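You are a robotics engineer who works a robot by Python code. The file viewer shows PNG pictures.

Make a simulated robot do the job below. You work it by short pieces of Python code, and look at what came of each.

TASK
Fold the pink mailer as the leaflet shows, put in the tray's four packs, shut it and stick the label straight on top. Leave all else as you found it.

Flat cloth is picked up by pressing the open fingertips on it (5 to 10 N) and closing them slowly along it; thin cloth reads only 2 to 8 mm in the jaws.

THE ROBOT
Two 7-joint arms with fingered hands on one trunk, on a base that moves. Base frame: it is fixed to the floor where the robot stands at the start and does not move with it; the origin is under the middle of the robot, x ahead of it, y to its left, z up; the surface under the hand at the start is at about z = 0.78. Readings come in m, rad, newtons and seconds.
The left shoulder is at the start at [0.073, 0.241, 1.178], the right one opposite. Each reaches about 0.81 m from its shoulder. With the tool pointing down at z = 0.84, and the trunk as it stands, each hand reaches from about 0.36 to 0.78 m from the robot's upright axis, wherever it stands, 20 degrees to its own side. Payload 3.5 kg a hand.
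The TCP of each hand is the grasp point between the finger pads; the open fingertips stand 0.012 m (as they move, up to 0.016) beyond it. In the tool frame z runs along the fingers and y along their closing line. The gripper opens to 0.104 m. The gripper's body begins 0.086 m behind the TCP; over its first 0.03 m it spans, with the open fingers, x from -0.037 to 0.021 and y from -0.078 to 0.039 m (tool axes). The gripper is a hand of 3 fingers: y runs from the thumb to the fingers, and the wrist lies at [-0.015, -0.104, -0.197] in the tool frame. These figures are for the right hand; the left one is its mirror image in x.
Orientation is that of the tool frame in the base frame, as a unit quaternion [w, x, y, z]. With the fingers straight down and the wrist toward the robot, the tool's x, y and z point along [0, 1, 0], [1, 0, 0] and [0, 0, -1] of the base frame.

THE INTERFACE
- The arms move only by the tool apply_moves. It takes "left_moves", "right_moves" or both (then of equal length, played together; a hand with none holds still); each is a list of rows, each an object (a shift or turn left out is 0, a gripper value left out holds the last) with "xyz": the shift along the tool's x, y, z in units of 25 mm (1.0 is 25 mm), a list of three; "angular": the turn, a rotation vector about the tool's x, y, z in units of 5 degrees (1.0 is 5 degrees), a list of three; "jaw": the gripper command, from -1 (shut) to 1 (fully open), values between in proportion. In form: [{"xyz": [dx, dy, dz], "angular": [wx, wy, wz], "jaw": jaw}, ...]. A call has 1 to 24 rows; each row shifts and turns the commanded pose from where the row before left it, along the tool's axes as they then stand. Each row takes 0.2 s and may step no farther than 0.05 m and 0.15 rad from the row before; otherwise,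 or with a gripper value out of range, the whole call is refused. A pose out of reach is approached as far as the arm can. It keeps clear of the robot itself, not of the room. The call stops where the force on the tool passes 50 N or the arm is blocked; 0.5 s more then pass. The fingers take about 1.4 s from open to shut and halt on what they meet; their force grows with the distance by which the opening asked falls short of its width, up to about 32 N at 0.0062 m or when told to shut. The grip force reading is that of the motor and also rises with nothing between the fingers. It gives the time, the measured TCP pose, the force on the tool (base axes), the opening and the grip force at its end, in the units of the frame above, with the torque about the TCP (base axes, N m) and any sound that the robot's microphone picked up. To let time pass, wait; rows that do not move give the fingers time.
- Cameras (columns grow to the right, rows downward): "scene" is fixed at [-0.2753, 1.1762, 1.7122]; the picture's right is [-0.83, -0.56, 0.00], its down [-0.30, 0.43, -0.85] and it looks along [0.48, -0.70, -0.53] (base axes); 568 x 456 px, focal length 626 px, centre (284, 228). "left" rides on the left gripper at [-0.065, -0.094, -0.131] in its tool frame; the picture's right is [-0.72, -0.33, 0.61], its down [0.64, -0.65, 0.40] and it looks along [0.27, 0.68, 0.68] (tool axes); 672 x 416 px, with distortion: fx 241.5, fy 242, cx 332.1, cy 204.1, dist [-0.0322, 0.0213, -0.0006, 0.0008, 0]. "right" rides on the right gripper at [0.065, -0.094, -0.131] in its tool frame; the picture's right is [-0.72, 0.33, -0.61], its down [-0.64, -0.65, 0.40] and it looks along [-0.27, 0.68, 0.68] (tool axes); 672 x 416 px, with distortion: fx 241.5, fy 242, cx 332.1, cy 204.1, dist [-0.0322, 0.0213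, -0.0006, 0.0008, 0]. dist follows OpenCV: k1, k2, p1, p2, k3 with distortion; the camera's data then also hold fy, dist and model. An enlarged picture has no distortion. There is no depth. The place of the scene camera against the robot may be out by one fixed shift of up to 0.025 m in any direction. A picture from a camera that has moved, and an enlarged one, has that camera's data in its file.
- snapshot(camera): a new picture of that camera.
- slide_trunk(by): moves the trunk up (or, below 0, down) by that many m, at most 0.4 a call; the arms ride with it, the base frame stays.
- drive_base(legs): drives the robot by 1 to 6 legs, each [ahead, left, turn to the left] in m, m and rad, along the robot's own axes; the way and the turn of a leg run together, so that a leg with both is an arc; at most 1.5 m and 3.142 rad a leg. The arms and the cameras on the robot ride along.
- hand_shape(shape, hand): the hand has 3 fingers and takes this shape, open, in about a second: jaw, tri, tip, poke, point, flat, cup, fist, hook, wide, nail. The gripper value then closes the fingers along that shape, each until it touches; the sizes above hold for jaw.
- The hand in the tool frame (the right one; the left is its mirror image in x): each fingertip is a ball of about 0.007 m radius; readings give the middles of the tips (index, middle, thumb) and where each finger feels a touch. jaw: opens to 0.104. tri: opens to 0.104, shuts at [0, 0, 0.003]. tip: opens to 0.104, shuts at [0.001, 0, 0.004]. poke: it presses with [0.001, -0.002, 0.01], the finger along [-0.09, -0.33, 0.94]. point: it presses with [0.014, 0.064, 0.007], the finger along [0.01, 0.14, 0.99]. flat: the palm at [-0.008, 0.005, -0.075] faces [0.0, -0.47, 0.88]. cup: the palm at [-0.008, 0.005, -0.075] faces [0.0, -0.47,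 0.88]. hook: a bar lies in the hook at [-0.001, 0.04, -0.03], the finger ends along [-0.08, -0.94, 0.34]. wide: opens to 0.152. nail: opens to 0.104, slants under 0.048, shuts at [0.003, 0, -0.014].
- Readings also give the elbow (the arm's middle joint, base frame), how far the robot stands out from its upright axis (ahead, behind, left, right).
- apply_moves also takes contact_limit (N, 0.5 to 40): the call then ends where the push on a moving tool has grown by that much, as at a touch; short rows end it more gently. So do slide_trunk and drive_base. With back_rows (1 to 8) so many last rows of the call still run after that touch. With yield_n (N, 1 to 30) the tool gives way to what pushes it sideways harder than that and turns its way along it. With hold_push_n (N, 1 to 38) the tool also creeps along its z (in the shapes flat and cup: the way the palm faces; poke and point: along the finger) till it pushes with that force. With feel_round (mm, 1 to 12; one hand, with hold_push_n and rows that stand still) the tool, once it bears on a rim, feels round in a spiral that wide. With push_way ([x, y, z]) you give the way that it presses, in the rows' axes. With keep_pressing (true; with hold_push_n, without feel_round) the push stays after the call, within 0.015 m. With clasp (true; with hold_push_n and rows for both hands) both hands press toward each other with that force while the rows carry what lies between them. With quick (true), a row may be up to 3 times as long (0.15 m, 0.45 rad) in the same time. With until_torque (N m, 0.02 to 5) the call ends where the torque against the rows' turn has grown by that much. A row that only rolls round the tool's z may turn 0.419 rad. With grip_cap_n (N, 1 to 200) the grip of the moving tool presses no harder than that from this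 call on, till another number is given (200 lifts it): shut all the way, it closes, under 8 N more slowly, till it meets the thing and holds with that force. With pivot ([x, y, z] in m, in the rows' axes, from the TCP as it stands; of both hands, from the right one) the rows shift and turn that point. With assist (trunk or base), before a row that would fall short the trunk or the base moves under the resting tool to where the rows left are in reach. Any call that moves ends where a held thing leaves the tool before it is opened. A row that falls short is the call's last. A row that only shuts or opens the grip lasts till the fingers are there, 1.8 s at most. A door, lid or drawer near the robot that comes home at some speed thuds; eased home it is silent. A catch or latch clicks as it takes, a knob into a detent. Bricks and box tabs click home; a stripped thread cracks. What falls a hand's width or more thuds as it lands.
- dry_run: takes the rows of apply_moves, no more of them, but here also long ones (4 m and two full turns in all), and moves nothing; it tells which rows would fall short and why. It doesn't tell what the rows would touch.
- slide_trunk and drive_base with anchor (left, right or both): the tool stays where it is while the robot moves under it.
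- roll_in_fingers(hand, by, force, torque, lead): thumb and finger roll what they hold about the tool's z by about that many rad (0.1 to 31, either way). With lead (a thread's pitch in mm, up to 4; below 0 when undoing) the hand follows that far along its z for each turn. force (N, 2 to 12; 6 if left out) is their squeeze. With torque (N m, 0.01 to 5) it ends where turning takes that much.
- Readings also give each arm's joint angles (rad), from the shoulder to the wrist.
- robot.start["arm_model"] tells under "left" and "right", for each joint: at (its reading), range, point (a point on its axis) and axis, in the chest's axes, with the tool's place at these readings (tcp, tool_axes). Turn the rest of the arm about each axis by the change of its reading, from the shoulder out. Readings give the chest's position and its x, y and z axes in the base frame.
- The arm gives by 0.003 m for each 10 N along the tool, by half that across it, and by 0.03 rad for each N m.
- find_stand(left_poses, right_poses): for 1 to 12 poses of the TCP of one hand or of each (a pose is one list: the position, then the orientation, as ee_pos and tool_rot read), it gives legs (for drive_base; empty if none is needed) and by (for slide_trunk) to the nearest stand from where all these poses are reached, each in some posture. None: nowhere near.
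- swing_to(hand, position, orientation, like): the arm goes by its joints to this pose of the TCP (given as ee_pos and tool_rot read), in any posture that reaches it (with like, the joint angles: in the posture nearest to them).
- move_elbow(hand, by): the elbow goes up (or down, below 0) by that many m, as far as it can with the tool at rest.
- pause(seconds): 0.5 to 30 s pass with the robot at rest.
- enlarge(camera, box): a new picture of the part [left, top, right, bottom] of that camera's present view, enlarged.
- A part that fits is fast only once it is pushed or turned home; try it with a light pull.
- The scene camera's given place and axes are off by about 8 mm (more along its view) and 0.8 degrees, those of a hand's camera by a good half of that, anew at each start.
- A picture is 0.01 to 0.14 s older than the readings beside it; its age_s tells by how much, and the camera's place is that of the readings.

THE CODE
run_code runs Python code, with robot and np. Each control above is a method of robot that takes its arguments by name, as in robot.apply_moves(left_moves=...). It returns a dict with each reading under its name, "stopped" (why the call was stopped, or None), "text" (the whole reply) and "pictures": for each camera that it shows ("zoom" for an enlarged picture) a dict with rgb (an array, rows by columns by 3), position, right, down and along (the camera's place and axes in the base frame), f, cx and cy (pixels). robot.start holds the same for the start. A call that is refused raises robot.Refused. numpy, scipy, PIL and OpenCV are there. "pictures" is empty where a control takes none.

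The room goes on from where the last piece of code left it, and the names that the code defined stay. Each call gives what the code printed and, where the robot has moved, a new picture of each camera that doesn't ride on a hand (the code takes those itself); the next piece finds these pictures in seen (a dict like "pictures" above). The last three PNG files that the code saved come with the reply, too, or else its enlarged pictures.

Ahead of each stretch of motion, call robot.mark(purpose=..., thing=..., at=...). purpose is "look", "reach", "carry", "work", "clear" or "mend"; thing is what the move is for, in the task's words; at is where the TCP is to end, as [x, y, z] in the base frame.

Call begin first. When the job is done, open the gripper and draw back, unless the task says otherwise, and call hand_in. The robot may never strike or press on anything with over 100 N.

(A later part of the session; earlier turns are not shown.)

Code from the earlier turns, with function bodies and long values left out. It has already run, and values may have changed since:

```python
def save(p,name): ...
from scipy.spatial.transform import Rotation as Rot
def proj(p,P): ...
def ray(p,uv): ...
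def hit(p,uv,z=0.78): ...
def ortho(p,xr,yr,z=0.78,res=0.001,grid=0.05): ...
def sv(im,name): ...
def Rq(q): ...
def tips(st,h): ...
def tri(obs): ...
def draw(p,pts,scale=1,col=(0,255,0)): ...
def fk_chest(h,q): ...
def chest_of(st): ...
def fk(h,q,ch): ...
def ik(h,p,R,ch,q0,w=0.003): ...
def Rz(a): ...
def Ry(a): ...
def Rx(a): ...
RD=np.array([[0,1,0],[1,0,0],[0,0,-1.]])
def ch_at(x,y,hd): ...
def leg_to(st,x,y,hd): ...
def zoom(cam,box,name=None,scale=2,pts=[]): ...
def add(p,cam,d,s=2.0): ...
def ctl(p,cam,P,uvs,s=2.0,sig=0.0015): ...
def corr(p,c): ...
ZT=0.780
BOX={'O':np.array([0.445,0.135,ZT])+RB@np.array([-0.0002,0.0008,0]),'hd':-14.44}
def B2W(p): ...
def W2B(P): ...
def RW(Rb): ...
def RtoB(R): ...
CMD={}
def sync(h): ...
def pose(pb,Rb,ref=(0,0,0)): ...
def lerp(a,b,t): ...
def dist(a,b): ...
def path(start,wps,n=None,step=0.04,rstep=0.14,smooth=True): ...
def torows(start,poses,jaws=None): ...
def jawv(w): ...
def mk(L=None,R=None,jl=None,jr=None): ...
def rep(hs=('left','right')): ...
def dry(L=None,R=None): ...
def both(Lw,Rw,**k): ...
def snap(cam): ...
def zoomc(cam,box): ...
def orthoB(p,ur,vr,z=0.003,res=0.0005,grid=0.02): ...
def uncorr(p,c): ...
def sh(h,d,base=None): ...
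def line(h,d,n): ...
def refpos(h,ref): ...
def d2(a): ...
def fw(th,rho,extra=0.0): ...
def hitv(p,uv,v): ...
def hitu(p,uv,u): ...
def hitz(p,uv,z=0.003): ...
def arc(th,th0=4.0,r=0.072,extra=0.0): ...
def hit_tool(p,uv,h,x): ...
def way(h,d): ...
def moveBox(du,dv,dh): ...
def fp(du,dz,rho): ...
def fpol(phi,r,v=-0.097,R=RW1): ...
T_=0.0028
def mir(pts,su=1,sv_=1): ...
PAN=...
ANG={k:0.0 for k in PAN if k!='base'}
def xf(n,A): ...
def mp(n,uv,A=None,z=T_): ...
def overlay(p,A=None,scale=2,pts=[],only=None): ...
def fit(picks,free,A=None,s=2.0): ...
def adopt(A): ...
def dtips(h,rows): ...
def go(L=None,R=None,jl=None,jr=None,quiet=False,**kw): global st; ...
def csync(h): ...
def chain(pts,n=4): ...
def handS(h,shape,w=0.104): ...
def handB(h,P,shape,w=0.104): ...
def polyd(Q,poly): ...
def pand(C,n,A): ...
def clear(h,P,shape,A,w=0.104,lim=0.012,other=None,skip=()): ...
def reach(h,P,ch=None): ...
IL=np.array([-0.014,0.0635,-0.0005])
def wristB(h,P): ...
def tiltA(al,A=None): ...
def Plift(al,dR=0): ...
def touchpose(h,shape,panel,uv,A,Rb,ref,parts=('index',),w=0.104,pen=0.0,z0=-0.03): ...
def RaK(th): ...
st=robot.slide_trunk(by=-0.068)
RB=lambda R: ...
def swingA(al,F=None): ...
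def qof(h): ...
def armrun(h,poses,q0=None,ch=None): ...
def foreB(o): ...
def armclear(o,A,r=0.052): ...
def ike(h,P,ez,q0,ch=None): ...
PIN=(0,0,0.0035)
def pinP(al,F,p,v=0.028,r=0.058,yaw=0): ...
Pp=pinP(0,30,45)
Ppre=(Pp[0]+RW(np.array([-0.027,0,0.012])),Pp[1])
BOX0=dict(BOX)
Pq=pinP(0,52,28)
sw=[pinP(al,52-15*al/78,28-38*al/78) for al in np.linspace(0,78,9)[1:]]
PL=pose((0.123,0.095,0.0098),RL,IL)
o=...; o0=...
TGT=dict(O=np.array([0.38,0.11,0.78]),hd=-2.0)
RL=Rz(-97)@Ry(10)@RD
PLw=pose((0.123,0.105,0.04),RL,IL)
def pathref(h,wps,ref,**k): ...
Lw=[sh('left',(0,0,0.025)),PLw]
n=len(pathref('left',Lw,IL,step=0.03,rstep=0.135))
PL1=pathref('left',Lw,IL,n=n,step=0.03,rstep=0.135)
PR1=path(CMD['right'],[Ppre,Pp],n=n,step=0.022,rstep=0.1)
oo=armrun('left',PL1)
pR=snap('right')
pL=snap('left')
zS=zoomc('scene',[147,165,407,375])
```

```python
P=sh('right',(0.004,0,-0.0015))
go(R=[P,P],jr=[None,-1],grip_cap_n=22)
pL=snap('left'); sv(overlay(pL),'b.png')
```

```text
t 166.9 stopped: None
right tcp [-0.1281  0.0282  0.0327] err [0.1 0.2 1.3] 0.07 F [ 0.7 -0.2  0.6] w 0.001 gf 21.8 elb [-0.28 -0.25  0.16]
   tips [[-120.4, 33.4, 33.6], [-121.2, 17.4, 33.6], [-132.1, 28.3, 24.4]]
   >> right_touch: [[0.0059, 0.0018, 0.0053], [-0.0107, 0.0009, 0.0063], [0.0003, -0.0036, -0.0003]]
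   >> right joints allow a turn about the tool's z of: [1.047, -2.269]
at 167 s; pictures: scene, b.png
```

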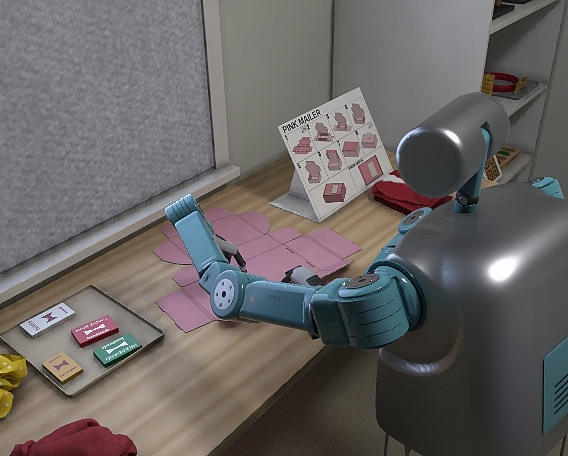

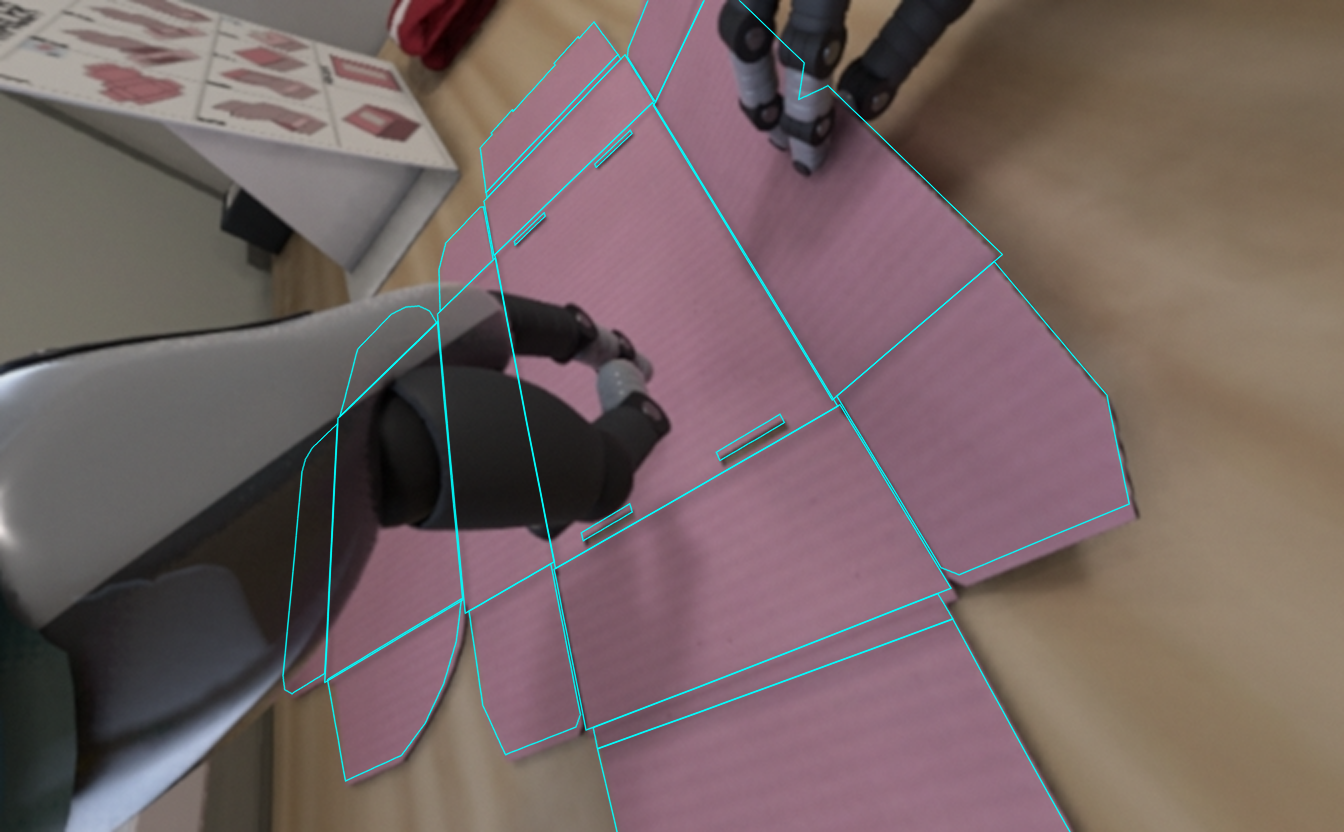

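```python
BOX.update(TGT); Pq=pinP(0,45,28,r=0.055); BOX.update(BOX0)
mid=lerp(CMD['right'],Pq,0.5); mid=(mid[0]+np.array([0,0,0.002]),mid[1])
P=path(CMD['right'],[mid,Pq],step=0.014)
robot.mark(purpose='carry',thing='pink mailer',at=Pq[0].tolist())
go(R=P)
BOX.update(TGT); ANG['F']=45.0
rep()
pR=snap('right'); pL=snap('left'); zS=zoomc('scene',[167,175,427,385])
sv(overlay(zS),'a.png'); sv(overlay(pL),'b.png'); sv(overlay(pR),'c.png')
```

```text
t 169.7 stopped: None
right tcp [-0.2286 -0.0614  0.0446] err [ 2.  -0.1  1.2] 0.85 F [ 0.2 -0.3  2.1] w 0.0014 gf 21.8 elb [-0.32 -0.4   0.16]
   tips [[-225.7, -52.9, 45.0], [-220.5, -70.7, 44.6], [-235.1, -62.3, 38.9]]
   >> right_touch: [[0.0068, -0.0002, 0.004], [-0.0143, 0.0003, 0.0067], [0.0007, -0.0039, 0.0006]]
   >> right joints allow a turn about the tool's z of: [0.0, -1.92]
t 169.7 stopped: None
left tcp [0.1443 0.1647 0.0501] err [-0.2 -0.7 -0.4] 0.28 F [-0.5  0.3  0.3] w 0.0958 gf 0.1 elb [-0.09  0.35  0.22]
   tips [[122.8, 105.3, 39.7], [154.4, 161.1, 107.0], [122.9, 132.2, 70.7]]
right tcp [-0.1181  0.0273  0.0446] err [ 1.9 -0.7  1.2] 0.85 F [ 0.1 -0.3  2.1] w 0.0014 gf 21.8 elb [-0.3  -0.27  0.16]
   tips [[-112.9, 34.6, 45.0], [-112.9, 16.1, 44.6], [-124.6, 28.2, 38.9]]
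   >> right_touch: [[0.0068, -0.0002, 0.004], [-0.0143, 0.0003, 0.0067], [0.0007, -0.0039, 0.0006]]
   >> right joints allow a turn about the tool's z of: [0.0, -1.92]
at 170 s; pictures: scene, a.png, b.png, c.png
```

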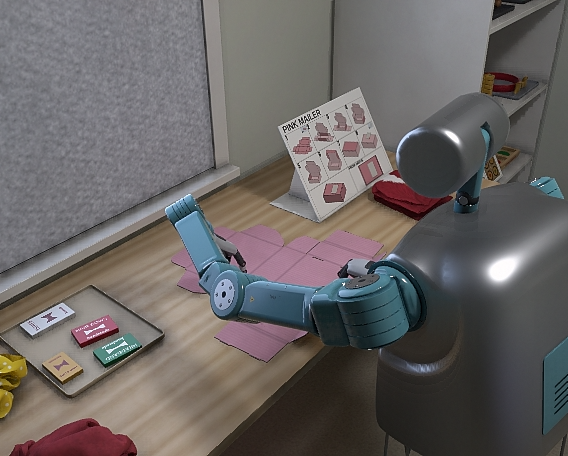

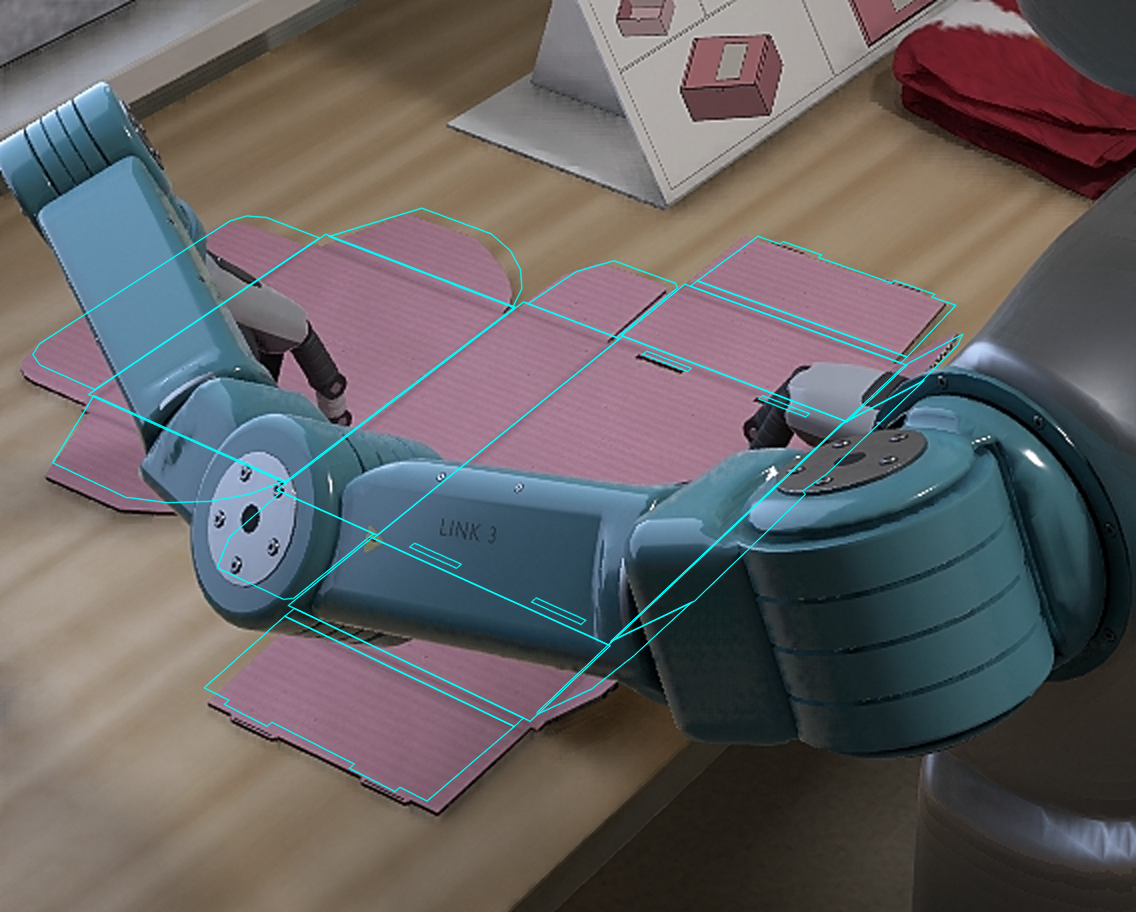

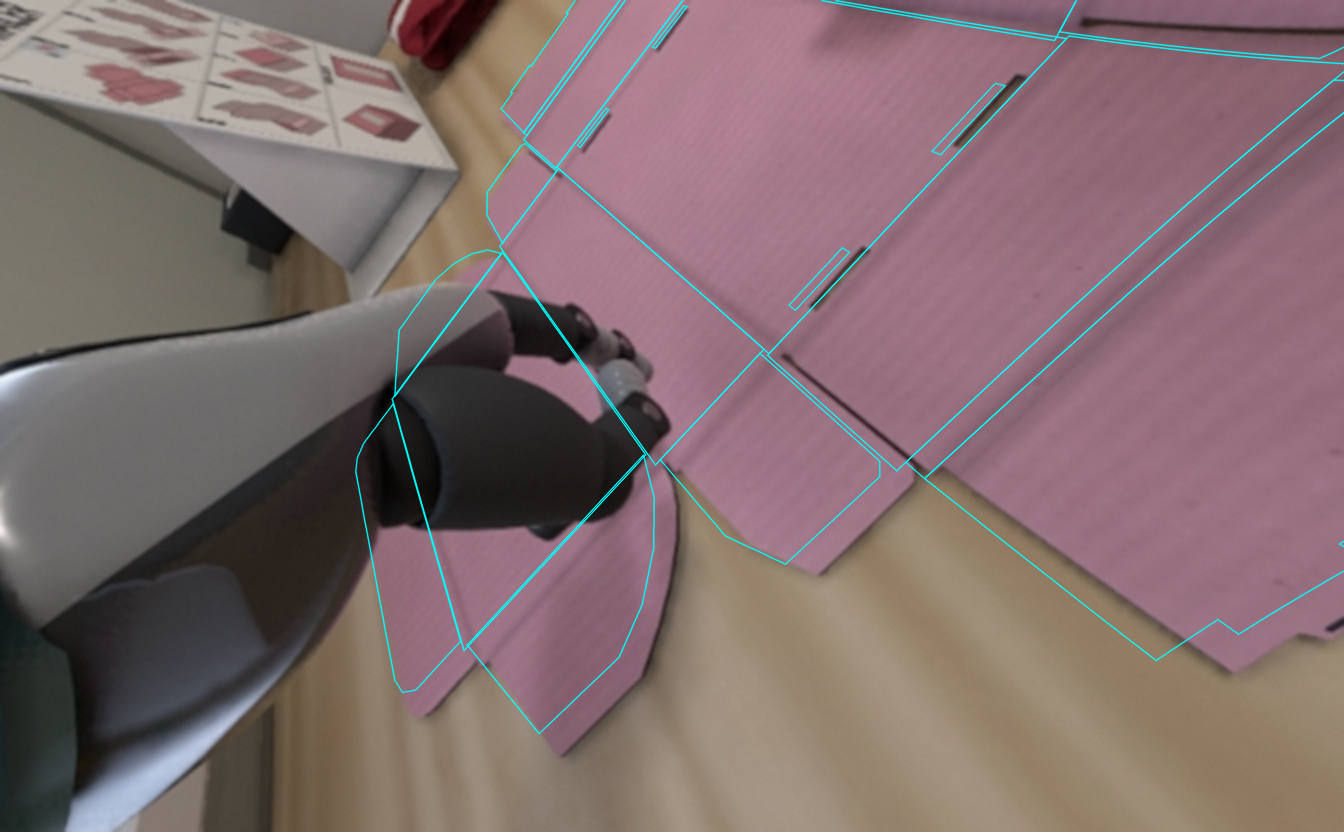

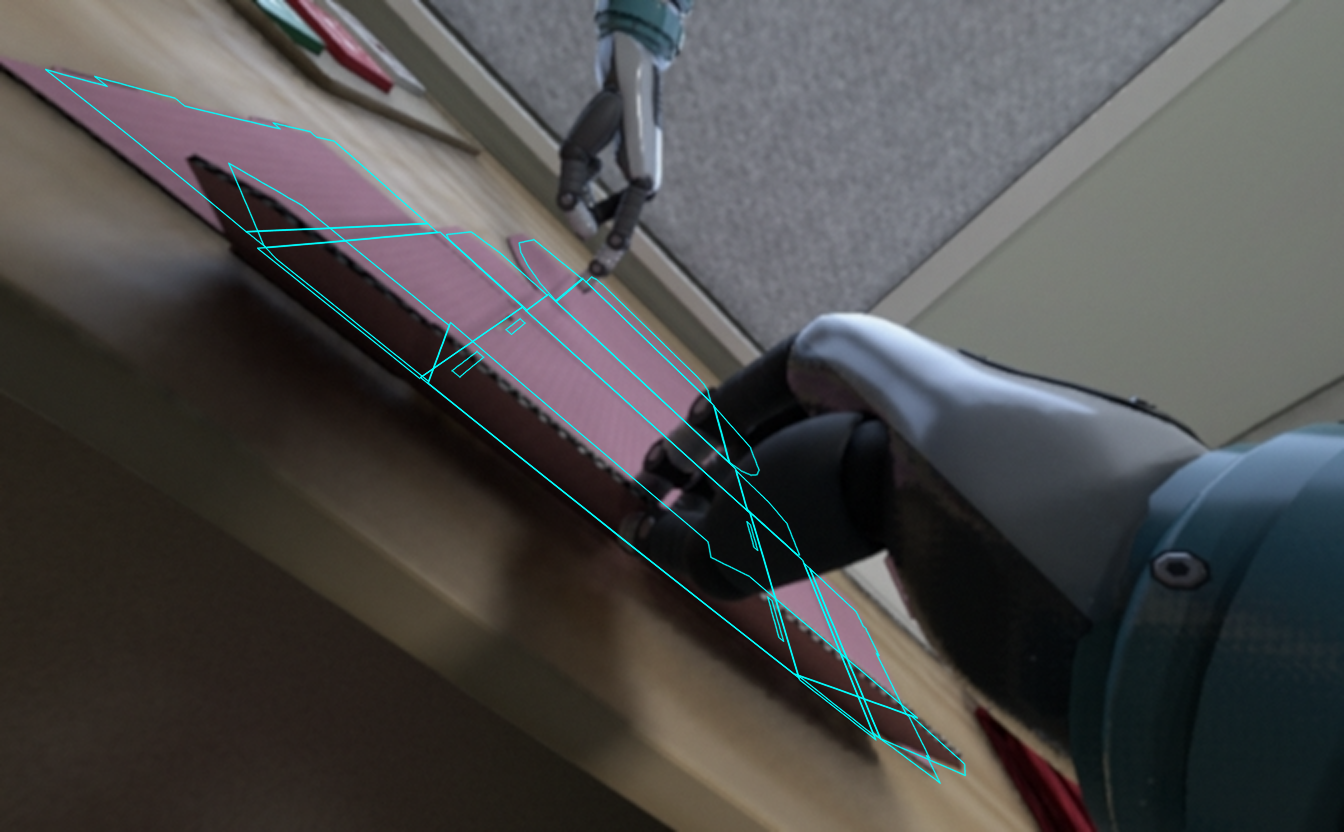

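```python
picks=[(zS,'iL',(-0.073,0.2737),(438,812)),(zS,'iL',(0.073,0.2737),(209,703)),(zS,'dL',(0.277,0.176),(47,477)),(zS,'iR',(0.073,-0.2737),(745,236)),(zS,'dR',(0.277,-0.176),(411,211)),
 (pL,'dL',(0.277,0.176),(562,755)),(pL,'dL',(0.219,0.176),(643,677)),(pL,'iL',(0.073,0.2737),(1233,672)),(pL,'eKL',(0.1337,0.1945),(820,574)),(pR,'eFL',(-0.1337,0.1945),(193,157))]
A1=fit(picks,['du','dv','dh','F']); adopt(A1); print(BOX,ANG['F'])
csync('right'); csync('left'); rep()
pin0=refpos('right',PIN); print(pin0, np.round(RB(CMD['right'][1]),3))
Rr,t=xf('F',ANG); print('pinch on wall',(pin0-t)@Rr)
```

```text
{'du': np.float64(-2.1), 'dv': np.float64(5.9), 'dh': np.float64(1.6), 'F': np.float64(44.0)} res mm [ 0.   0.7 -0.3  0.1 -1.   0.8 -0.3  2.  -3.2  3.  -1.3  0.1 -0.1 -1.9 -0.3 -1.4 -1.1 -1.  -0.4 -1.3]
{'O': array([0.3781, 0.1159, 0.78  ]), 'hd': np.float64(-0.41354137203360986)} 44.048182677752
t 169.7 stopped: None
left tcp [0.1508 0.1548 0.0501] err [-0.3 -0.6 -0.9] 0.27 F [-0.5  0.3  0.3] w 0.0958 gf 0.1 elb [-0.07  0.34  0.22]
   tips [[127.6, 96.0, 39.7], [160.8, 150.9, 107.0], [128.5, 122.8, 70.7]]
right tcp [-0.1154  0.0246  0.0446] err [ 1.5 -0.6  0.5] 0.73 F [ 0.1 -0.3  2.1] w 0.0014 gf 21.8 elb [-0.3  -0.27  0.16]
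   tips [[-109.9, 31.8, 45.0], [-110.5, 13.3, 44.6], [-121.8, 25.7, 38.9]]
   >> right_touch: [[0.0068, -0.0002, 0.004], [-0.0143, 0.0003, 0.0067], [0.0007, -0.0039, 0.0006]]
   >> right joints allow a turn about the tool's z of: [0.0, -1.92]
[-0.1152  0.0252  0.041 ] [[ 0.028  0.882  0.471]
 [ 1.    -0.025 -0.012]
 [ 0.001  0.471 -0.882]]
pinch on wall [-0.1327  0.0252  0.0051]
at 170 s; pictures: scene
```

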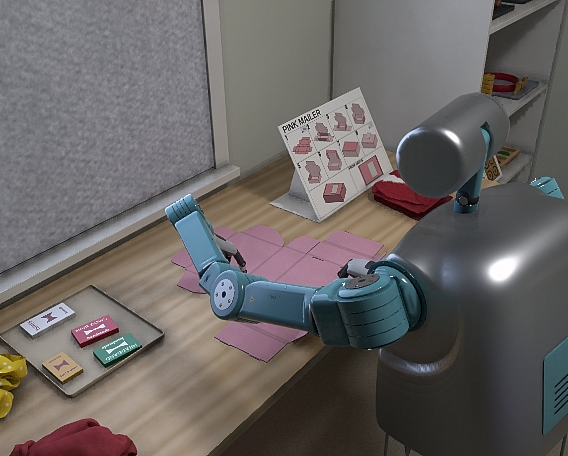

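```python
RLb=RB(CMD['left'][1])
Ph=pose((0.123,0.102,0.0125),RLb,IL)
def swP(al):
    F=47-11*al/78; return pinP(al,F,28-41*al/78,v=0.0252,r=0.0533,yaw=-1.5*(1-al/78)),F
print(W2B(swP(0)[0][0]),W2B(CMD['right'][0]))
o=armrun('left',[Ph])[0]; print(reach('left',Ph),W2B(o['pts'][3]))
for al in(60,70,74,78,82):
    P,F=swP(al); A=swingA(al,F)
    print(al,[x for x in clear('left',Ph,'point',A,lim=0.03,other=handB('right',P,'jaw',0.003)) if x[2] not in('K','eKL','table','lid','dL')][:3],armclear(o,A))
robot.mark(purpose='reach',thing='pink mailer back wall',at=Ph[0].tolist())
go(L=path(CMD['left'],[Ph],n=2),quiet=True)
robot.mark(purpose='work',thing='pink mailer back wall',at=Ph[0].tolist())
go(L=[CMD['left']]*5,hold_push_n=20,push_way=way('left',(0,0,-1)),keep_pressing=True)
```

```text
[-0.1175  0.0252  0.0435] [-0.1169  0.0253  0.0441]
0.552 [-0.0774  0.3515  0.2051]
60 [] (0.036821536348014224, 'iL')
70 [] (0.024918838337475734, 'iL')
74 [] (0.021939377629671526, 'iL')
78 [(26, 'cam', 'iL')] (0.020587898002641845, 'iL')
82 [(16, 'cam', 'iL')] (0.01790092740739086, 'iL')
t 172.3 stopped: None
left tcp [0.1455 0.16   0.0166] err [-0.8 -1.8 -6.5] 2.44 F [-1.5  8.  19.1] w 0.0 gf 0.2 elb [-0.08  0.35  0.2 ]
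   tips [[122.3, 102.0, 7.7], [155.9, 158.3, 73.5], [123.2, 129.0, 38.6]]
   >> left_mean force: [-0.75, 4.96, 14.81]
   >> left_still pressing with: 20
   >> left_touch: [[-0.0137, 0.0673, 0.0058], -, -]
   >> right_mean force: [1.32, -0.8, 1.43]
   >> right_touch: [[0.007, 0.0003, 0.004], [-0.0073, 0.0014, 0.006], [0.0015, -0.0037, 0.0]]
   >> left joints allow a turn about the tool's z of: [0.175, -2.967]
at 172 s; pictures: scene
```

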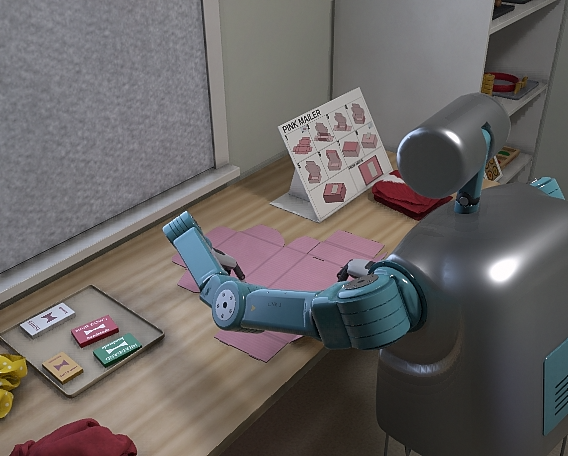

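```python
als=np.linspace(0,80,14)[1:]
P=[swP(a)[0] for a in als]
robot.mark(purpose='work',thing='pink mailer back crease',at=P[-1][0].tolist())
go(R=P); rep(('left',))
A=swingA(80,swP(80)[1])
pL=snap('left'); pR=snap('right'); zS=zoomc('scene',[167,150,427,360])
sv(overlay(zS,A),'a.png'); sv(overlay(pL,A),'b.png'); sv(overlay(pR,A),'c.png')
```

```text
t 175.2 stopped: None
right tcp [0.0748 0.0246 0.2123] err [-1.1 -0.6  2.9] 0.26 F [-1.6 -3.3 -3. ] w 0.0014 gf 21.9 elb [-0.17 -0.15  0.33]
   tips [[78.2, 31.6, 207.3], [78.8, 15.9, 207.9], [68.5, 25.9, 212.2]]
   >> left_still pressing with: 20
   >> left_touch: [[-0.0153, 0.0689, 0.0042], -, -]
   >> right_touch: [[0.0079, 0.0009, 0.0034], [-0.0093, 0.0014, 0.0022], [0.0011, -0.0011, 0.0031]]
   >> right joints allow a turn about the tool's z of: [1.047, -1.222]
t 175.2 stopped: None
left tcp [0.1468 0.1593 0.0165] err [ 0.9 -2.   8.5] 2.9 F [-0.4  4.1 19.7] w 0.096 gf 0.0 elb [-0.08  0.35  0.2 ]
   tips [[123.3, 98.3, 9.9], [157.3, 158.1, 73.4], [124.5, 128.5, 38.8]]
   >> left_still pressing with: 20
   >> left_touch: [[-0.0153, 0.0689, 0.0042], -, -]
   >> right_touch: [[0.0079, 0.0009, 0.0034], [-0.0093, 0.0014, 0.0022], [0.0011, -0.0011, 0.0031]]
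   >> right joints allow a turn about the tool's z of: [1.047, -1.222]
at 175 s; pictures: scene, a.png, b.png, c.png
```

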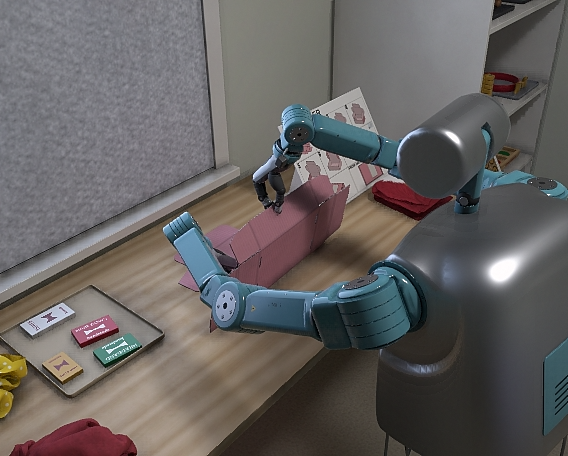

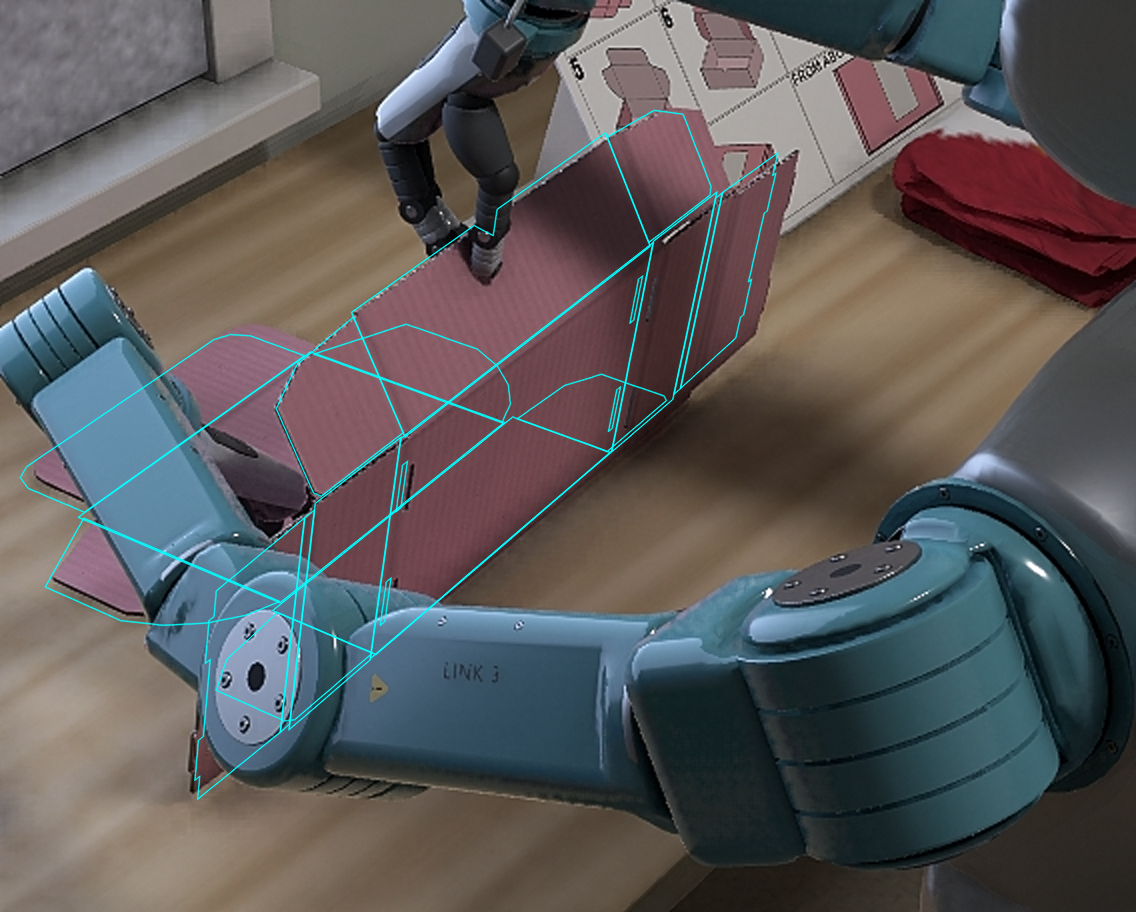

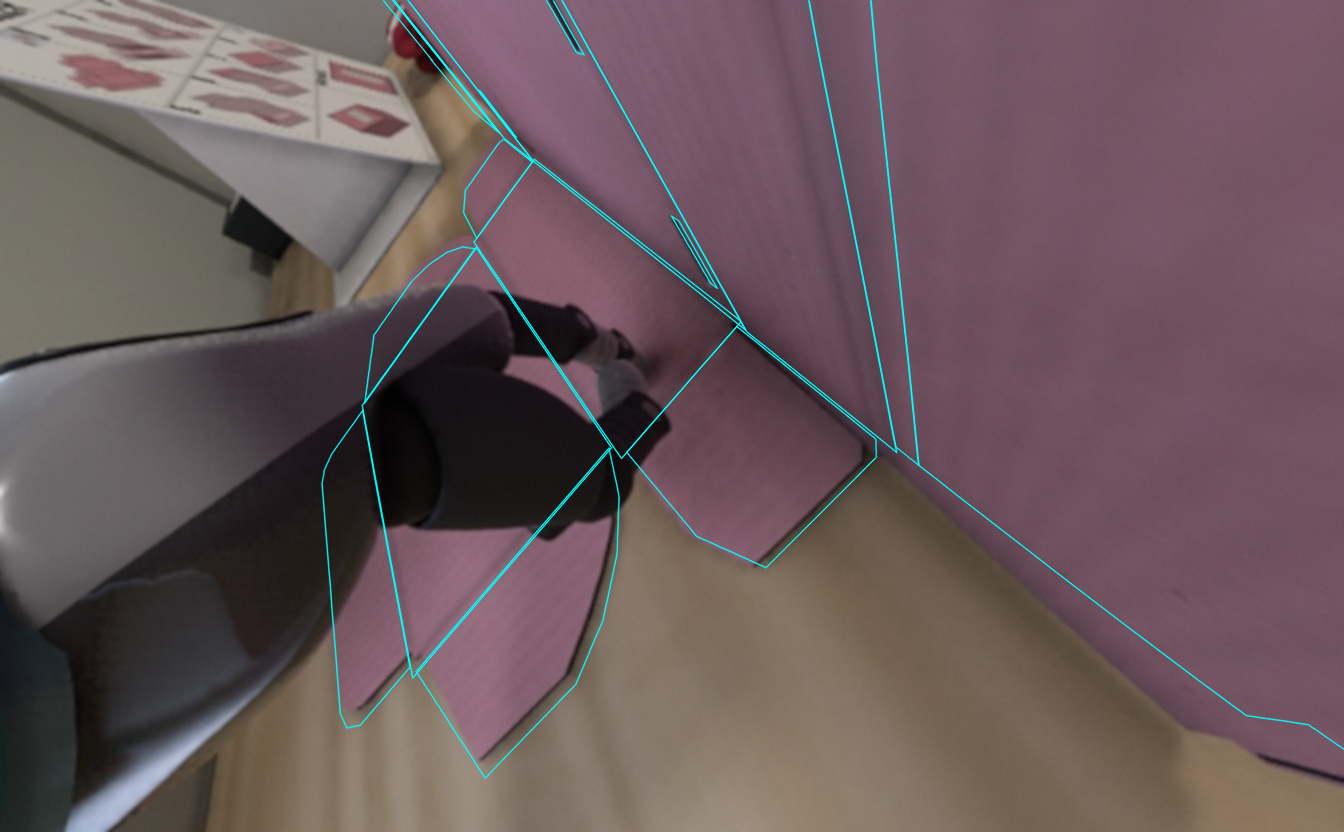

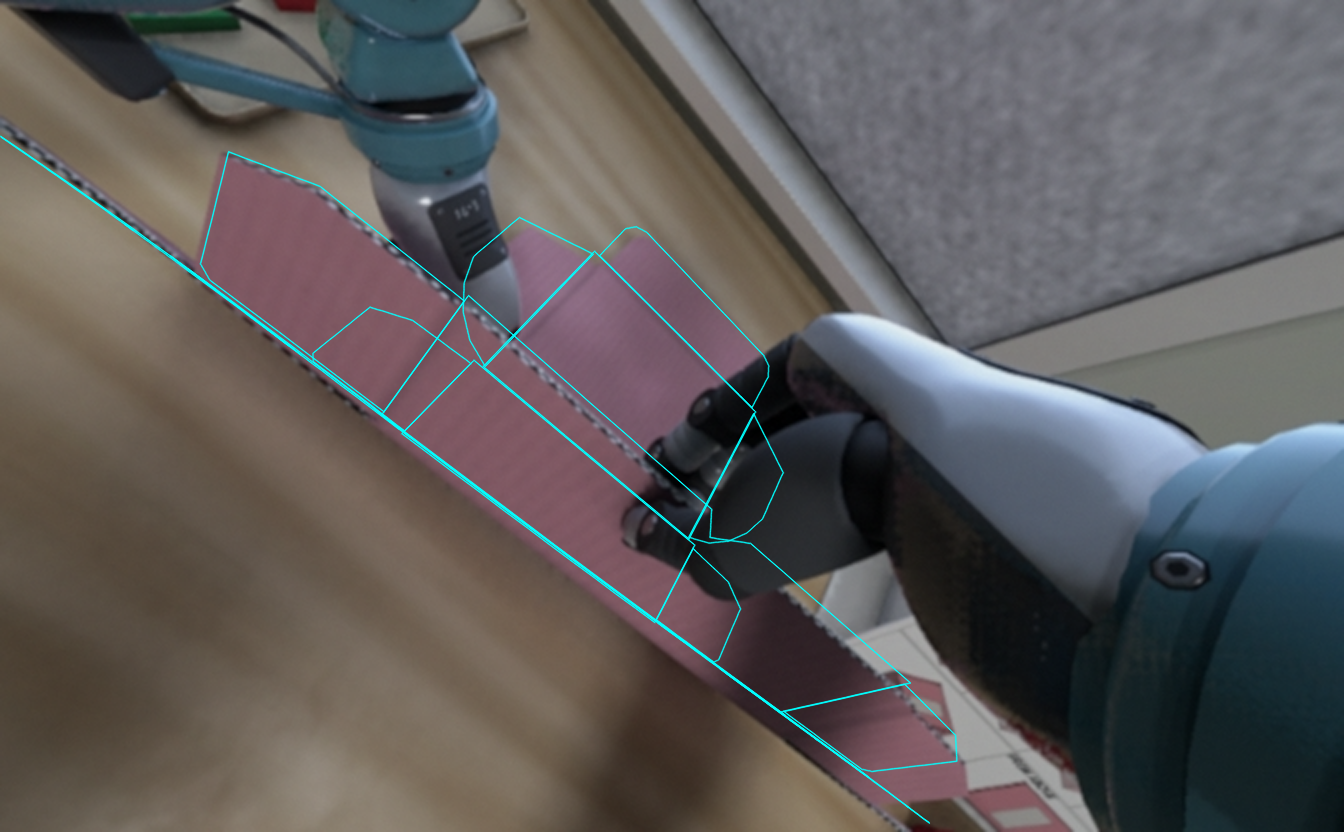

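```python
def AK(th,F=28.0):
    t=np.clip((th-40)/40,0,1); A=dict(ANG); A.update(K=th,F=F,lid=11*t,dL=9*t); return A
def RK(th):
    return Rx(-np.interp(th,[40,110,175],[66,42,22]))@Rz(np.interp(th,[40,110,175],[-22,-30,-40]))@RD
def uvK(th): return (np.interp(th,[40,110,150,175],[0.226,0.222,0.205,0.2]),np.interp(th,[40,100,150],[0.148,0.14,0.092]))
RHb=Rx(14)@RD
PRh=pose((0.0,-0.252,0.0098),RHb,(0,0,0.0035))
print(np.round(RHb,2),reach('right',PRh),clear('right',PRh,'jaw',AK(40),lim=0.02))
oth=handB('right',PRh,'jaw',0.104)
prev=None; q=qof('left')
for th in(40,55,70,85,100,115,130,145,160,168):
    A=AK(th); uv=uvK(th); pn='dL' if uv[1]>0.111 else 'lid'
    P,z=touchpose('left','point',pn,uv,A,RK(th),IL)
    o=armrun('left',path(prev or CMD['left'],[P],n=3),q)[-1]; q=o['q']; prev=P
    print(th,round(z,4),np.round(W2B(P[0]+P[1]@IL),3),reach('left',P),'m %.2f j%d'%(o['m'],o['j']),[x for x in clear('left',P,'point',A,lim=0.015,other=oth)],round(armclear(o,A)[0],3),'| R',[x for x in clear('right',PRh,'jaw',A,lim=0.03) if x[2] not in('iR','bR','table','oR')][:2])
```

```text
[[ 0.    1.    0.  ]
 [ 0.97  0.    0.24]
 [ 0.24  0.   -0.97]] 0.453 [(-3, 'middle', 'iR'), (0, 'middle', 'table'), (1, 'thumb', 'iR'), (2, 'index', 'iR'), (3, 'thumb', 'table'), (5, 'index', 'table')]
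40 -0.0185 [0.205 0.148 0.08 ] 0.485 m 0.48 j1 [(-3, 'thumb', 'dL'), (0, 'index', 'dL')] 0.01 | R []
55 -0.0175 [0.173 0.147 0.115] 0.436 m 0.51 j1 [(0, 'index', 'dL'), (0, 'thumb', 'dL')] 0.001 | R []
70 -0.0135 [0.13  0.146 0.138] 0.382 m 0.53 j1 [(0, 'index', 'dL'), (4, 'thumb', 'dL'), (14, 'middle', 'dL')] -0.006 | R []
85 -0.007 [0.082 0.143 0.145] 0.332 m 0.38 j3 [(0, 'index', 'dL'), (7, 'thumb', 'dL'), (12, 'middle', 'dL')] -0.012 | R []
100 -0.007 [0.045 0.141 0.14 ] 0.297 m 0.24 j3 [(0, 'index', 'dL'), (2, 'thumb', 'dL'), (10, 'middle', 'dL')] -0.015 | R []
115 -0.007 [0.014 0.127 0.126] 0.274 m 0.15 j3 [(-5, 'thumb', 'dL'), (-4, 'middle', 'dL'), (0, 'index', 'dL'), (7, 'index', 'lid')] -0.018 | R []
130 -0.0065 [-0.01   0.112  0.102] 0.266 m 0.12 j3 [(-10, 'middle', 'dL'), (-9, 'thumb', 'dL'), (-1, 'index', 'lid'), (0, 'index', 'dL')] -0.019 | R []
145 -0.007 [-0.027  0.097  0.073] 0.269 m 0.13 j3 [(-11, 'thumb', 'dL'), (-7, 'middle', 'dL'), (0, 'index', 'lid'), (5, 'thumb', 'lid'), (9, 'index', 'dL')] -0.019 | R []
160 -0.007 [-0.038  0.092  0.043] 0.277 m 0.16 j3 [(0, 'index', 'lid'), (4, 'thumb', 'dL'), (7, 'middle', 'dL'), (11, 'thumb', 'lid'), (14, 'index', 'dL')] -0.018 | R []
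168 -0.007 [-0.041  0.092  0.026] 0.284 m 0.19 j3 [(0, 'index', 'lid'), (12, 'thumb', 'dL'), (13, 'middle', 'dL'), (14, 'index', 'dL')] -0.017 | R []
at 175 s; pictures: none, as the robot has not moved
```

```python
from scipy.optimize import minimize
def clearances(h,P,shape,A,w=0.104,panels=None):
    C,r,N=handB(h,P,shape,w); D=np.min([pand(C,n,A) for n in (panels or PAN)],0)-r
    return C,r,N,D
def optori(h,shape,pt,ref,A,R0,w=0.104,need=0.010,panels=None,rmin=0.31,rmax=0.55,other=None,tipr=0.03,extra=None,Rpref=None,slope=0.3,ch=None):
    """orientation near R0 with ref at pt; parts farther than tipr from ref keep 'need' from the card"""
    S,_=handS(h,shape,w); dref=np.linalg.norm(S[:,:3]-np.asarray(ref),axis=1); nd=np.minimum(need,np.maximum(dref-0.012,0)*slope)-0.001
    def cost(x,verbose=False):
        Rb=Rot.from_rotvec(x).as_matrix()@R0; P=pose(pt,Rb,ref); C,r,N,D=clearances(h,P,shape,A,w,panels)
        c=x@x+3e4*np.max(np.maximum(nd-D,0))**2
        big=np.isin(N,['wrist','cam','palm','palm2']); tb=C[:,2]-r
        c+=3e4*np.max(np.maximum(np.where(big,0.022,np.minimum(nd,0.006))-tb,0))**2
        ch_=ch or chest_of(st); wv=P[0]+P[1]@np.array([-0.015*(1 if h=='right' else -1),-0.104,-0.197]); rr=np.linalg.norm(wv-ch_[0]-ch_[1]@np.array([0.02,0.2405*(1 if h=='left' else -1),0]))
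        c+=300*max(rmin-rr,0)**2+3000*max(rr-rmax,0)**2
        if other is not None:
            DD=(np.linalg.norm(C[:,None]-other[0][None],axis=-1)-r[:,None]-other[1][None]).min(); c+=3e4*max(0.02-DD,0)**2
        if Rpref is not None: c+=0.5*np.sum(Rot.from_matrix(Rb@Rpref.T).as_rotvec()**2)
        if extra: c+=extra(P,Rb)
        return c
    s=minimize(cost,np.zeros(3),method='Nelder-Mead',options=dict(initial_simplex=np.vstack([np.zeros(3),np.eye(3)*0.3]),xatol=0.01,fatol=1e-3,maxfev=250))
    return Rot.from_rotvec(s.x).as_matrix()@R0,s.fun
def eul(Rb):
    a=Rot.from_matrix(Rb@RD.T).as_euler('XYZ',degrees=True); return np.round(a)
def uvK(th): return (np.interp(th,[40,110,150,175],[0.226,0.222,0.21,0.205]),np.interp(th,[40,115,150],[0.155,0.152,0.098]))
Rk=Rx(-66)@Rz(-10)@RD; KEY={}; prev=None; q=qof('left')
import time; t0=time.time()
for th in(40,60,80,100,120,135,150,168):
    A=AK(th); uv=uvK(th); pn='dL' if uv[1]>0.111 else 'lid'
    pt=mp(pn,uv,A,z=-0.0072)
    Rk,c=optori('left','point',pt,IL,A,Rk,panels=['dL','lid','K','eKL','tuck','F','eFL'],need=0.007,slope=0.1,rmin=0.33)
    P=pose(pt,Rk,IL); KEY[th]=Rk
    o=armrun('left',path(prev or CMD['left'],[P],n=3),q)[-1]; q=o['q']; prev=P
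    print(th,eul(Rk),round(c,2),np.round(pt,3),wristB('left',P),reach('left',P),'m %.2f j%d'%(o['m'],o['j']),[x for x in clear('left',P,'point',A,lim=0.012)],armclear(o,A))
print(time.time()-t0)
```

```text
40 [-81.  14.  -8.] 0.13 [0.197 0.155 0.089] [0.086 0.389 0.074] 0.51 m 0.55 j1 [(0, 'index', 'dL'), (10, 'thumb', 'dL')] (0.0218703771185769, 'table')
60 [-81.  14.  -8.] 0.0 [0.151 0.155 0.128] [0.04  0.389 0.113] 0.45 m 0.54 j1 [(0, 'index', 'dL'), (10, 'thumb', 'dL')] (0.003462466334046607, 'table')
80 [-81.  14.  -8.] 0.0 [0.093 0.154 0.145] [-0.018  0.389  0.13 ] 0.392 m 0.52 j1 [(0, 'index', 'dL'), (9, 'thumb', 'dL')] (-0.012121154831881656, 'table')
100 [-81.  14.  -8.] 0.0 [0.044 0.153 0.139] [-0.067  0.388  0.125] 0.354 m 0.48 j3 [(0, 'index', 'dL'), (6, 'thumb', 'dL')] (-0.01936692169995409, 'table')
120 [-83.  -0. -13.] 0.08 [0.002 0.145 0.117] [-0.155  0.348  0.074] 0.328 m 0.24 j1 [(0, 'index', 'dL'), (2, 'thumb', 'dL')] (-0.0095977693269826, 'table')
135 [-61. -11. -33.] 0.75 [-0.019  0.122  0.094] [-0.179  0.326  0.074] 0.317 m 0.26 j1 [(-2, 'thumb', 'dL'), (0, 'index', 'dL'), (1, 'middle', 'dL'), (4, 'index', 'lid')] (-0.002614764475502643, 'table')
150 [-51.  -5. -44.] 4.11 [-0.035  0.098  0.065] [-0.155  0.328  0.078] 0.327 m 0.36 j3 [(-9, 'thumb', 'dL'), (-8, 'middle', 'dL'), (0, 'index', 'lid'), (6, 'index', 'dL'), (7, 'thumb', 'lid')] (-0.012168053794936753, 'table')
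168 [-34.   8. -47.] 0.15 [-0.046  0.098  0.026] [-0.111  0.331  0.12 ] 0.326 m 0.36 j3 [(0, 'index', 'lid'), (5, 'middle', 'dL'), (8, 'thumb', 'dL'), (9, 'index', 'dL')] (-0.018319627955850584, 'table')
3.895655393600464
at 175 s; pictures: none, as the robot has not moved
```

```python
def edge_in(Pw):  # distance inside the table's front edge (world points)
    n=np.array([np.cos(np.radians(-4.5)),np.sin(np.radians(-4.5))]); return (np.asarray(Pw)[...,:2]-np.array([0.222,0.08]))@n
def armclear(o,A,r=0.05):
    C=foreB(o); e=np.minimum(edge_in(B2W(C)),0); tb=np.hypot(e,np.maximum(C[:,2],0))-r
    return min([(round(float((pand(C,n,A)-r).min()),3),n) for n in PAN]+[(round(float(tb.min()),3),'table')])
def AK(th,F=28.0):
    A=dict(ANG); A.update(K=th,F=F); return A
def uvK(th): return (np.interp(th,[40,70,100],[0.175,0.16,0.142]),np.interp(th,[40,100],[0.103,0.10]))
for R0 in (Rx(-80)@Ry(20)@RD,Rz(-15)@Rx(-70)@Rz(-40)@RD):
  Rk=R0; KEY={}; prev=None; q=qof('left')
  for th in(40,60,80,100,120,140,160,172):
    A=AK(th); uv=uvK(th); pn='K' if uv[0]<0.154 else 'lid'
    pt=mp(pn,uv,A,z=-0.0072)
    Rk,c=optori('left','point',pt,IL,A,Rk,panels=['dL','lid','K','eKL','tuck','F','eFL'],need=0.006,slope=0.1,rmin=0.33)
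    P=pose(pt,Rk,IL); KEY[th]=Rk
    o=armrun('left',path(prev or CMD['left'],[P],n=3),q)[-1]; q=o['q']; prev=P
    print(th,eul(Rk),round(c,2),np.round(pt,3),wristB('left',P),reach('left',P),'m %.2f j%d'%(o['m'],o['j']),[x for x in clear('left',P,'point',A,lim=0.012)],armclear(o,A))
  print()
```

```text
40 [-49.  -9.  -8.] 2.36 [0.158 0.103 0.056] [-0.032  0.265  0.128] 0.397 m 0.15 j1 [(-8, 'index', 'dL'), (-7, 'index', 'lid'), (-1, 'middle', 'eKL')] (0.044, 'table')
60 [-39. -29.  -5.] 1.61 [0.13  0.102 0.071] [-0.109  0.194  0.118] 0.374 m 0.00 j1 [(-8, 'index', 'lid'), (-7, 'index', 'dL'), (7, 'index', 'K')] (0.032, 'eFL')
80 [-38. -40.  -1.] 1.51 [0.101 0.101 0.073] [-0.154  0.151  0.087] 0.39 m 0.00 j1 [(-8, 'index', 'lid'), (-5, 'index', 'dL'), (-3, 'index', 'K'), (2, 'wrist', 'eFL'), (7, 'wrist', 'F'), (8, 'index', 'eKL')] (0.005, 'eFL')
100 [-42. -41.   4.] 1.83 [0.077 0.1   0.064] [-0.18   0.136  0.08 ] 0.391 m 0.00 j1 [(-8, 'index', 'K'), (-8, 'index', 'lid'), (-7, 'index', 'dL'), (-3, 'wrist', 'F'), (-3, 'wrist', 'eFL'), (3, 'index', 'eKL')] (0.009, 'F')
120 [-39. -46.  13.] 2.32 [0.056 0.1   0.06 ] [-0.203  0.102  0.079] 0.404 m 0.00 j1 [(-9, 'index', 'lid'), (-8, 'index', 'dL'), (-7, 'index', 'K'), (-4, 'wrist', 'F'), (0, 'wrist', 'eFL'), (5, 'index', 'eKL')] (0.024, 'F')
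140 [-35. -44.  13.] 4.02 [0.037 0.1   0.048] [-0.221  0.107  0.074] 0.397 m 0.02 j1 [(-9, 'index', 'dL'), (-8, 'index', 'lid'), (-5, 'wrist', 'F'), (-1, 'index', 'K'), (-1, 'wrist', 'eFL'), (3, 'thumb', 'lid'), (4, 'palm2', 'F'), (6, 'palm2', 'eFL'), (8, 'index', 'eKL'), (9, 'palm', 'dL'), (9, 'palm', 'lid')] (0.037, 'F')
160 [-36. -43.  21.] 16.28 [0.024 0.1   0.031] [-0.233  0.091  0.072] 0.406 m 0.00 j1 [(-18, 'cam', 'tuck'), (-18, 'palm', 'lid'), (-15, 'palm', 'dL'), (-13, 'wrist', 'tuck'), (-10, 'palm', 'tuck'), (-10, 'palm2', 'dL'), (-9, 'thumb', 'lid'), (-7, 'middle', 'dL'), (-3, 'index', 'dL'), (-3, 'index', 'lid'), (-3, 'palm2', 'lid'), (-2, 'palm2', 'F'), (-2, 'wrist', 'F'), (0, 'index', 'K'), (0, 'wrist', 'lid'), (1, 'middle', 'base'), (2, 'middle', 'lid'), (2, 'palm2', 'eFL'), (4, 'middle', 'table'), (5, 'palm2', 'tuck'), (5, 'thumb', 'F'), (5, 'wrist', 'dL'), (7, 'wrist', 'eFL'), (8, 'palm', 'F'), (10, 'index', 'eKL'), (10, 'thumb', 'dL')] (-0.004, 'tuck')
172 [-24. -18.  36.] 0.25 [0.019 0.1   0.019] [-0.188  0.088  0.176] 0.369 m 0.00 j1 [(0, 'index', 'K'), (3, 'middle', 'lid'), (4, 'middle', 'dL'), (7, 'index', 'lid'), (9, 'index', 'base'), (11, 'index', 'dL'), (12, 'index', 'table')] (0.063, 'tuck')

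40 [-31. -11. -42.] 2.1 [0.158 0.103 0.056] [0.017 0.307 0.133] 0.426 m 0.50 j1 [(-8, 'index', 'lid'), (-7, 'index', 'dL'), (-2, 'middle', 'eKL'), (4, 'middle', 'dL'), (9, 'thumb', 'eKL'), (10, 'thumb', 'dL'), (11, 'thumb', 'K')] (0.034, 'table')
60 [-26. -24. -41.] 1.52 [0.13  0.102 0.071] [-0.049  0.28   0.133] 0.376 m 0.38 j1 [(-8, 'index', 'lid'), (-5, 'index', 'dL'), (3, 'middle', 'eKL'), (7, 'index', 'K'), (12, 'middle', 'dL')] (0.045, 'table')
80 [-23. -41. -40.] 1.55 [0.101 0.101 0.073] [-0.11   0.252  0.093] 0.364 m 0.28 j1 [(-8, 'index', 'lid'), (-3, 'index', 'dL'), (-2, 'index', 'K'), (1, 'cam', 'eFL'), (8, 'middle', 'eKL'), (11, 'index', 'eKL')] (0.037, 'table')
100 [-22. -37. -40.] 2.3 [0.077 0.1   0.064] [-0.129  0.253  0.101] 0.345 m 0.26 j1 [(-9, 'index', 'lid'), (-7, 'index', 'K'), (-6, 'index', 'dL'), (-3, 'cam', 'eFL'), (8, 'index', 'eKL'), (8, 'middle', 'eKL')] (0.044, 'eFL')
120 [-20. -39. -33.] 3.27 [0.056 0.1   0.06 ] [-0.165  0.233  0.092] 0.339 m 0.11 j1 [(-10, 'index', 'lid'), (-9, 'index', 'dL'), (-3, 'index', 'K'), (3, 'cam', 'eFL'), (8, 'cam', 'F'), (10, 'index', 'eKL'), (10, 'middle', 'dL'), (12, 'middle', 'eKL')] (0.034, 'eFL')
140 [ -9. -41.  -9.] 5.48 [0.037 0.1   0.048] [-0.214  0.16   0.081] 0.361 m 0.00 j1 [(-10, 'index', 'lid'), (-9, 'index', 'dL'), (-1, 'middle', 'dL'), (0, 'index', 'K'), (2, 'palm', 'dL'), (2, 'palm', 'lid'), (3, 'palm2', 'dL'), (4, 'wrist', 'eFL'), (9, 'wrist', 'F'), (10, 'thumb', 'lid')] (0.039, 'eFL')
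160 [-4. -0. -3.] 0.52 [0.024 0.1   0.031] [-0.143  0.149  0.224] 0.329 m 0.00 j1 [(0, 'index', 'K'), (4, 'thumb', 'lid'), (7, 'index', 'lid'), (7, 'thumb', 'dL'), (10, 'middle', 'dL')] (0.058, 'tuck')
172 [-4. -0. -3.] 0.0 [0.019 0.1   0.019] [-0.148  0.149  0.212] 0.33 m 0.02 j1 [(0, 'index', 'K'), (7, 'index', 'lid'), (9, 'index', 'base'), (12, 'index', 'table')] (0.093, 'tuck')
at 175 s; pictures: none, as the robot has not moved
```

```python
def swP2(al):
    P,F=swP(al); return P
P=[swP2(a) for a in np.linspace(80,38,7)[1:]]
robot.mark(purpose='work',thing='pink mailer back wall',at=swP2(0)[0].tolist())
go(R=P,quiet=True)
csync('left')
RL2=Rx(-22)@Rz(-72)@RD
Lw=[pose((0.124,0.104,0.03),RLb,IL),pose((0.135,0.2,0.05),Rx(-8)@Rz(-88)@RD,IL),pose((0.165,0.225,0.06),RL2,IL)]
PL=pathref('left',Lw,IL,n=10,step=0.03,rstep=0.14)
als=[38,37,35,32,28,22,16,10,4,0]
PR=[swP2(a) for a in als]
for a,pl in zip(als,PL):
    A=swingA(a,44); A['K']=max(40,a)
    print(a,np.round(refposP(pl),3) if 'refposP' in globals() else np.round(W2B(pl[0]+pl[1]@IL),3),clear('left',pl,'point',A,lim=0.012)[:3],reach('left',pl))
```

```text
38 [0.124 0.103 0.016] [(5, 'index', 'K'), (9, 'index', 'table')] 0.555
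37 [0.125 0.111 0.032] [] 0.549
35 [0.127 0.132 0.036] [] 0.54
32 [0.13  0.153 0.04 ] [] 0.533
28 [0.132 0.174 0.045] [] 0.528
22 [0.134 0.194 0.049] [] 0.525
16 [0.141 0.205 0.052] [] 0.525
10 [0.149 0.212 0.055] [] 0.525
4 [0.157 0.218 0.057] [] 0.525
0 [0.165 0.225 0.06 ] [] 0.524
at 177 s; pictures: scene
```

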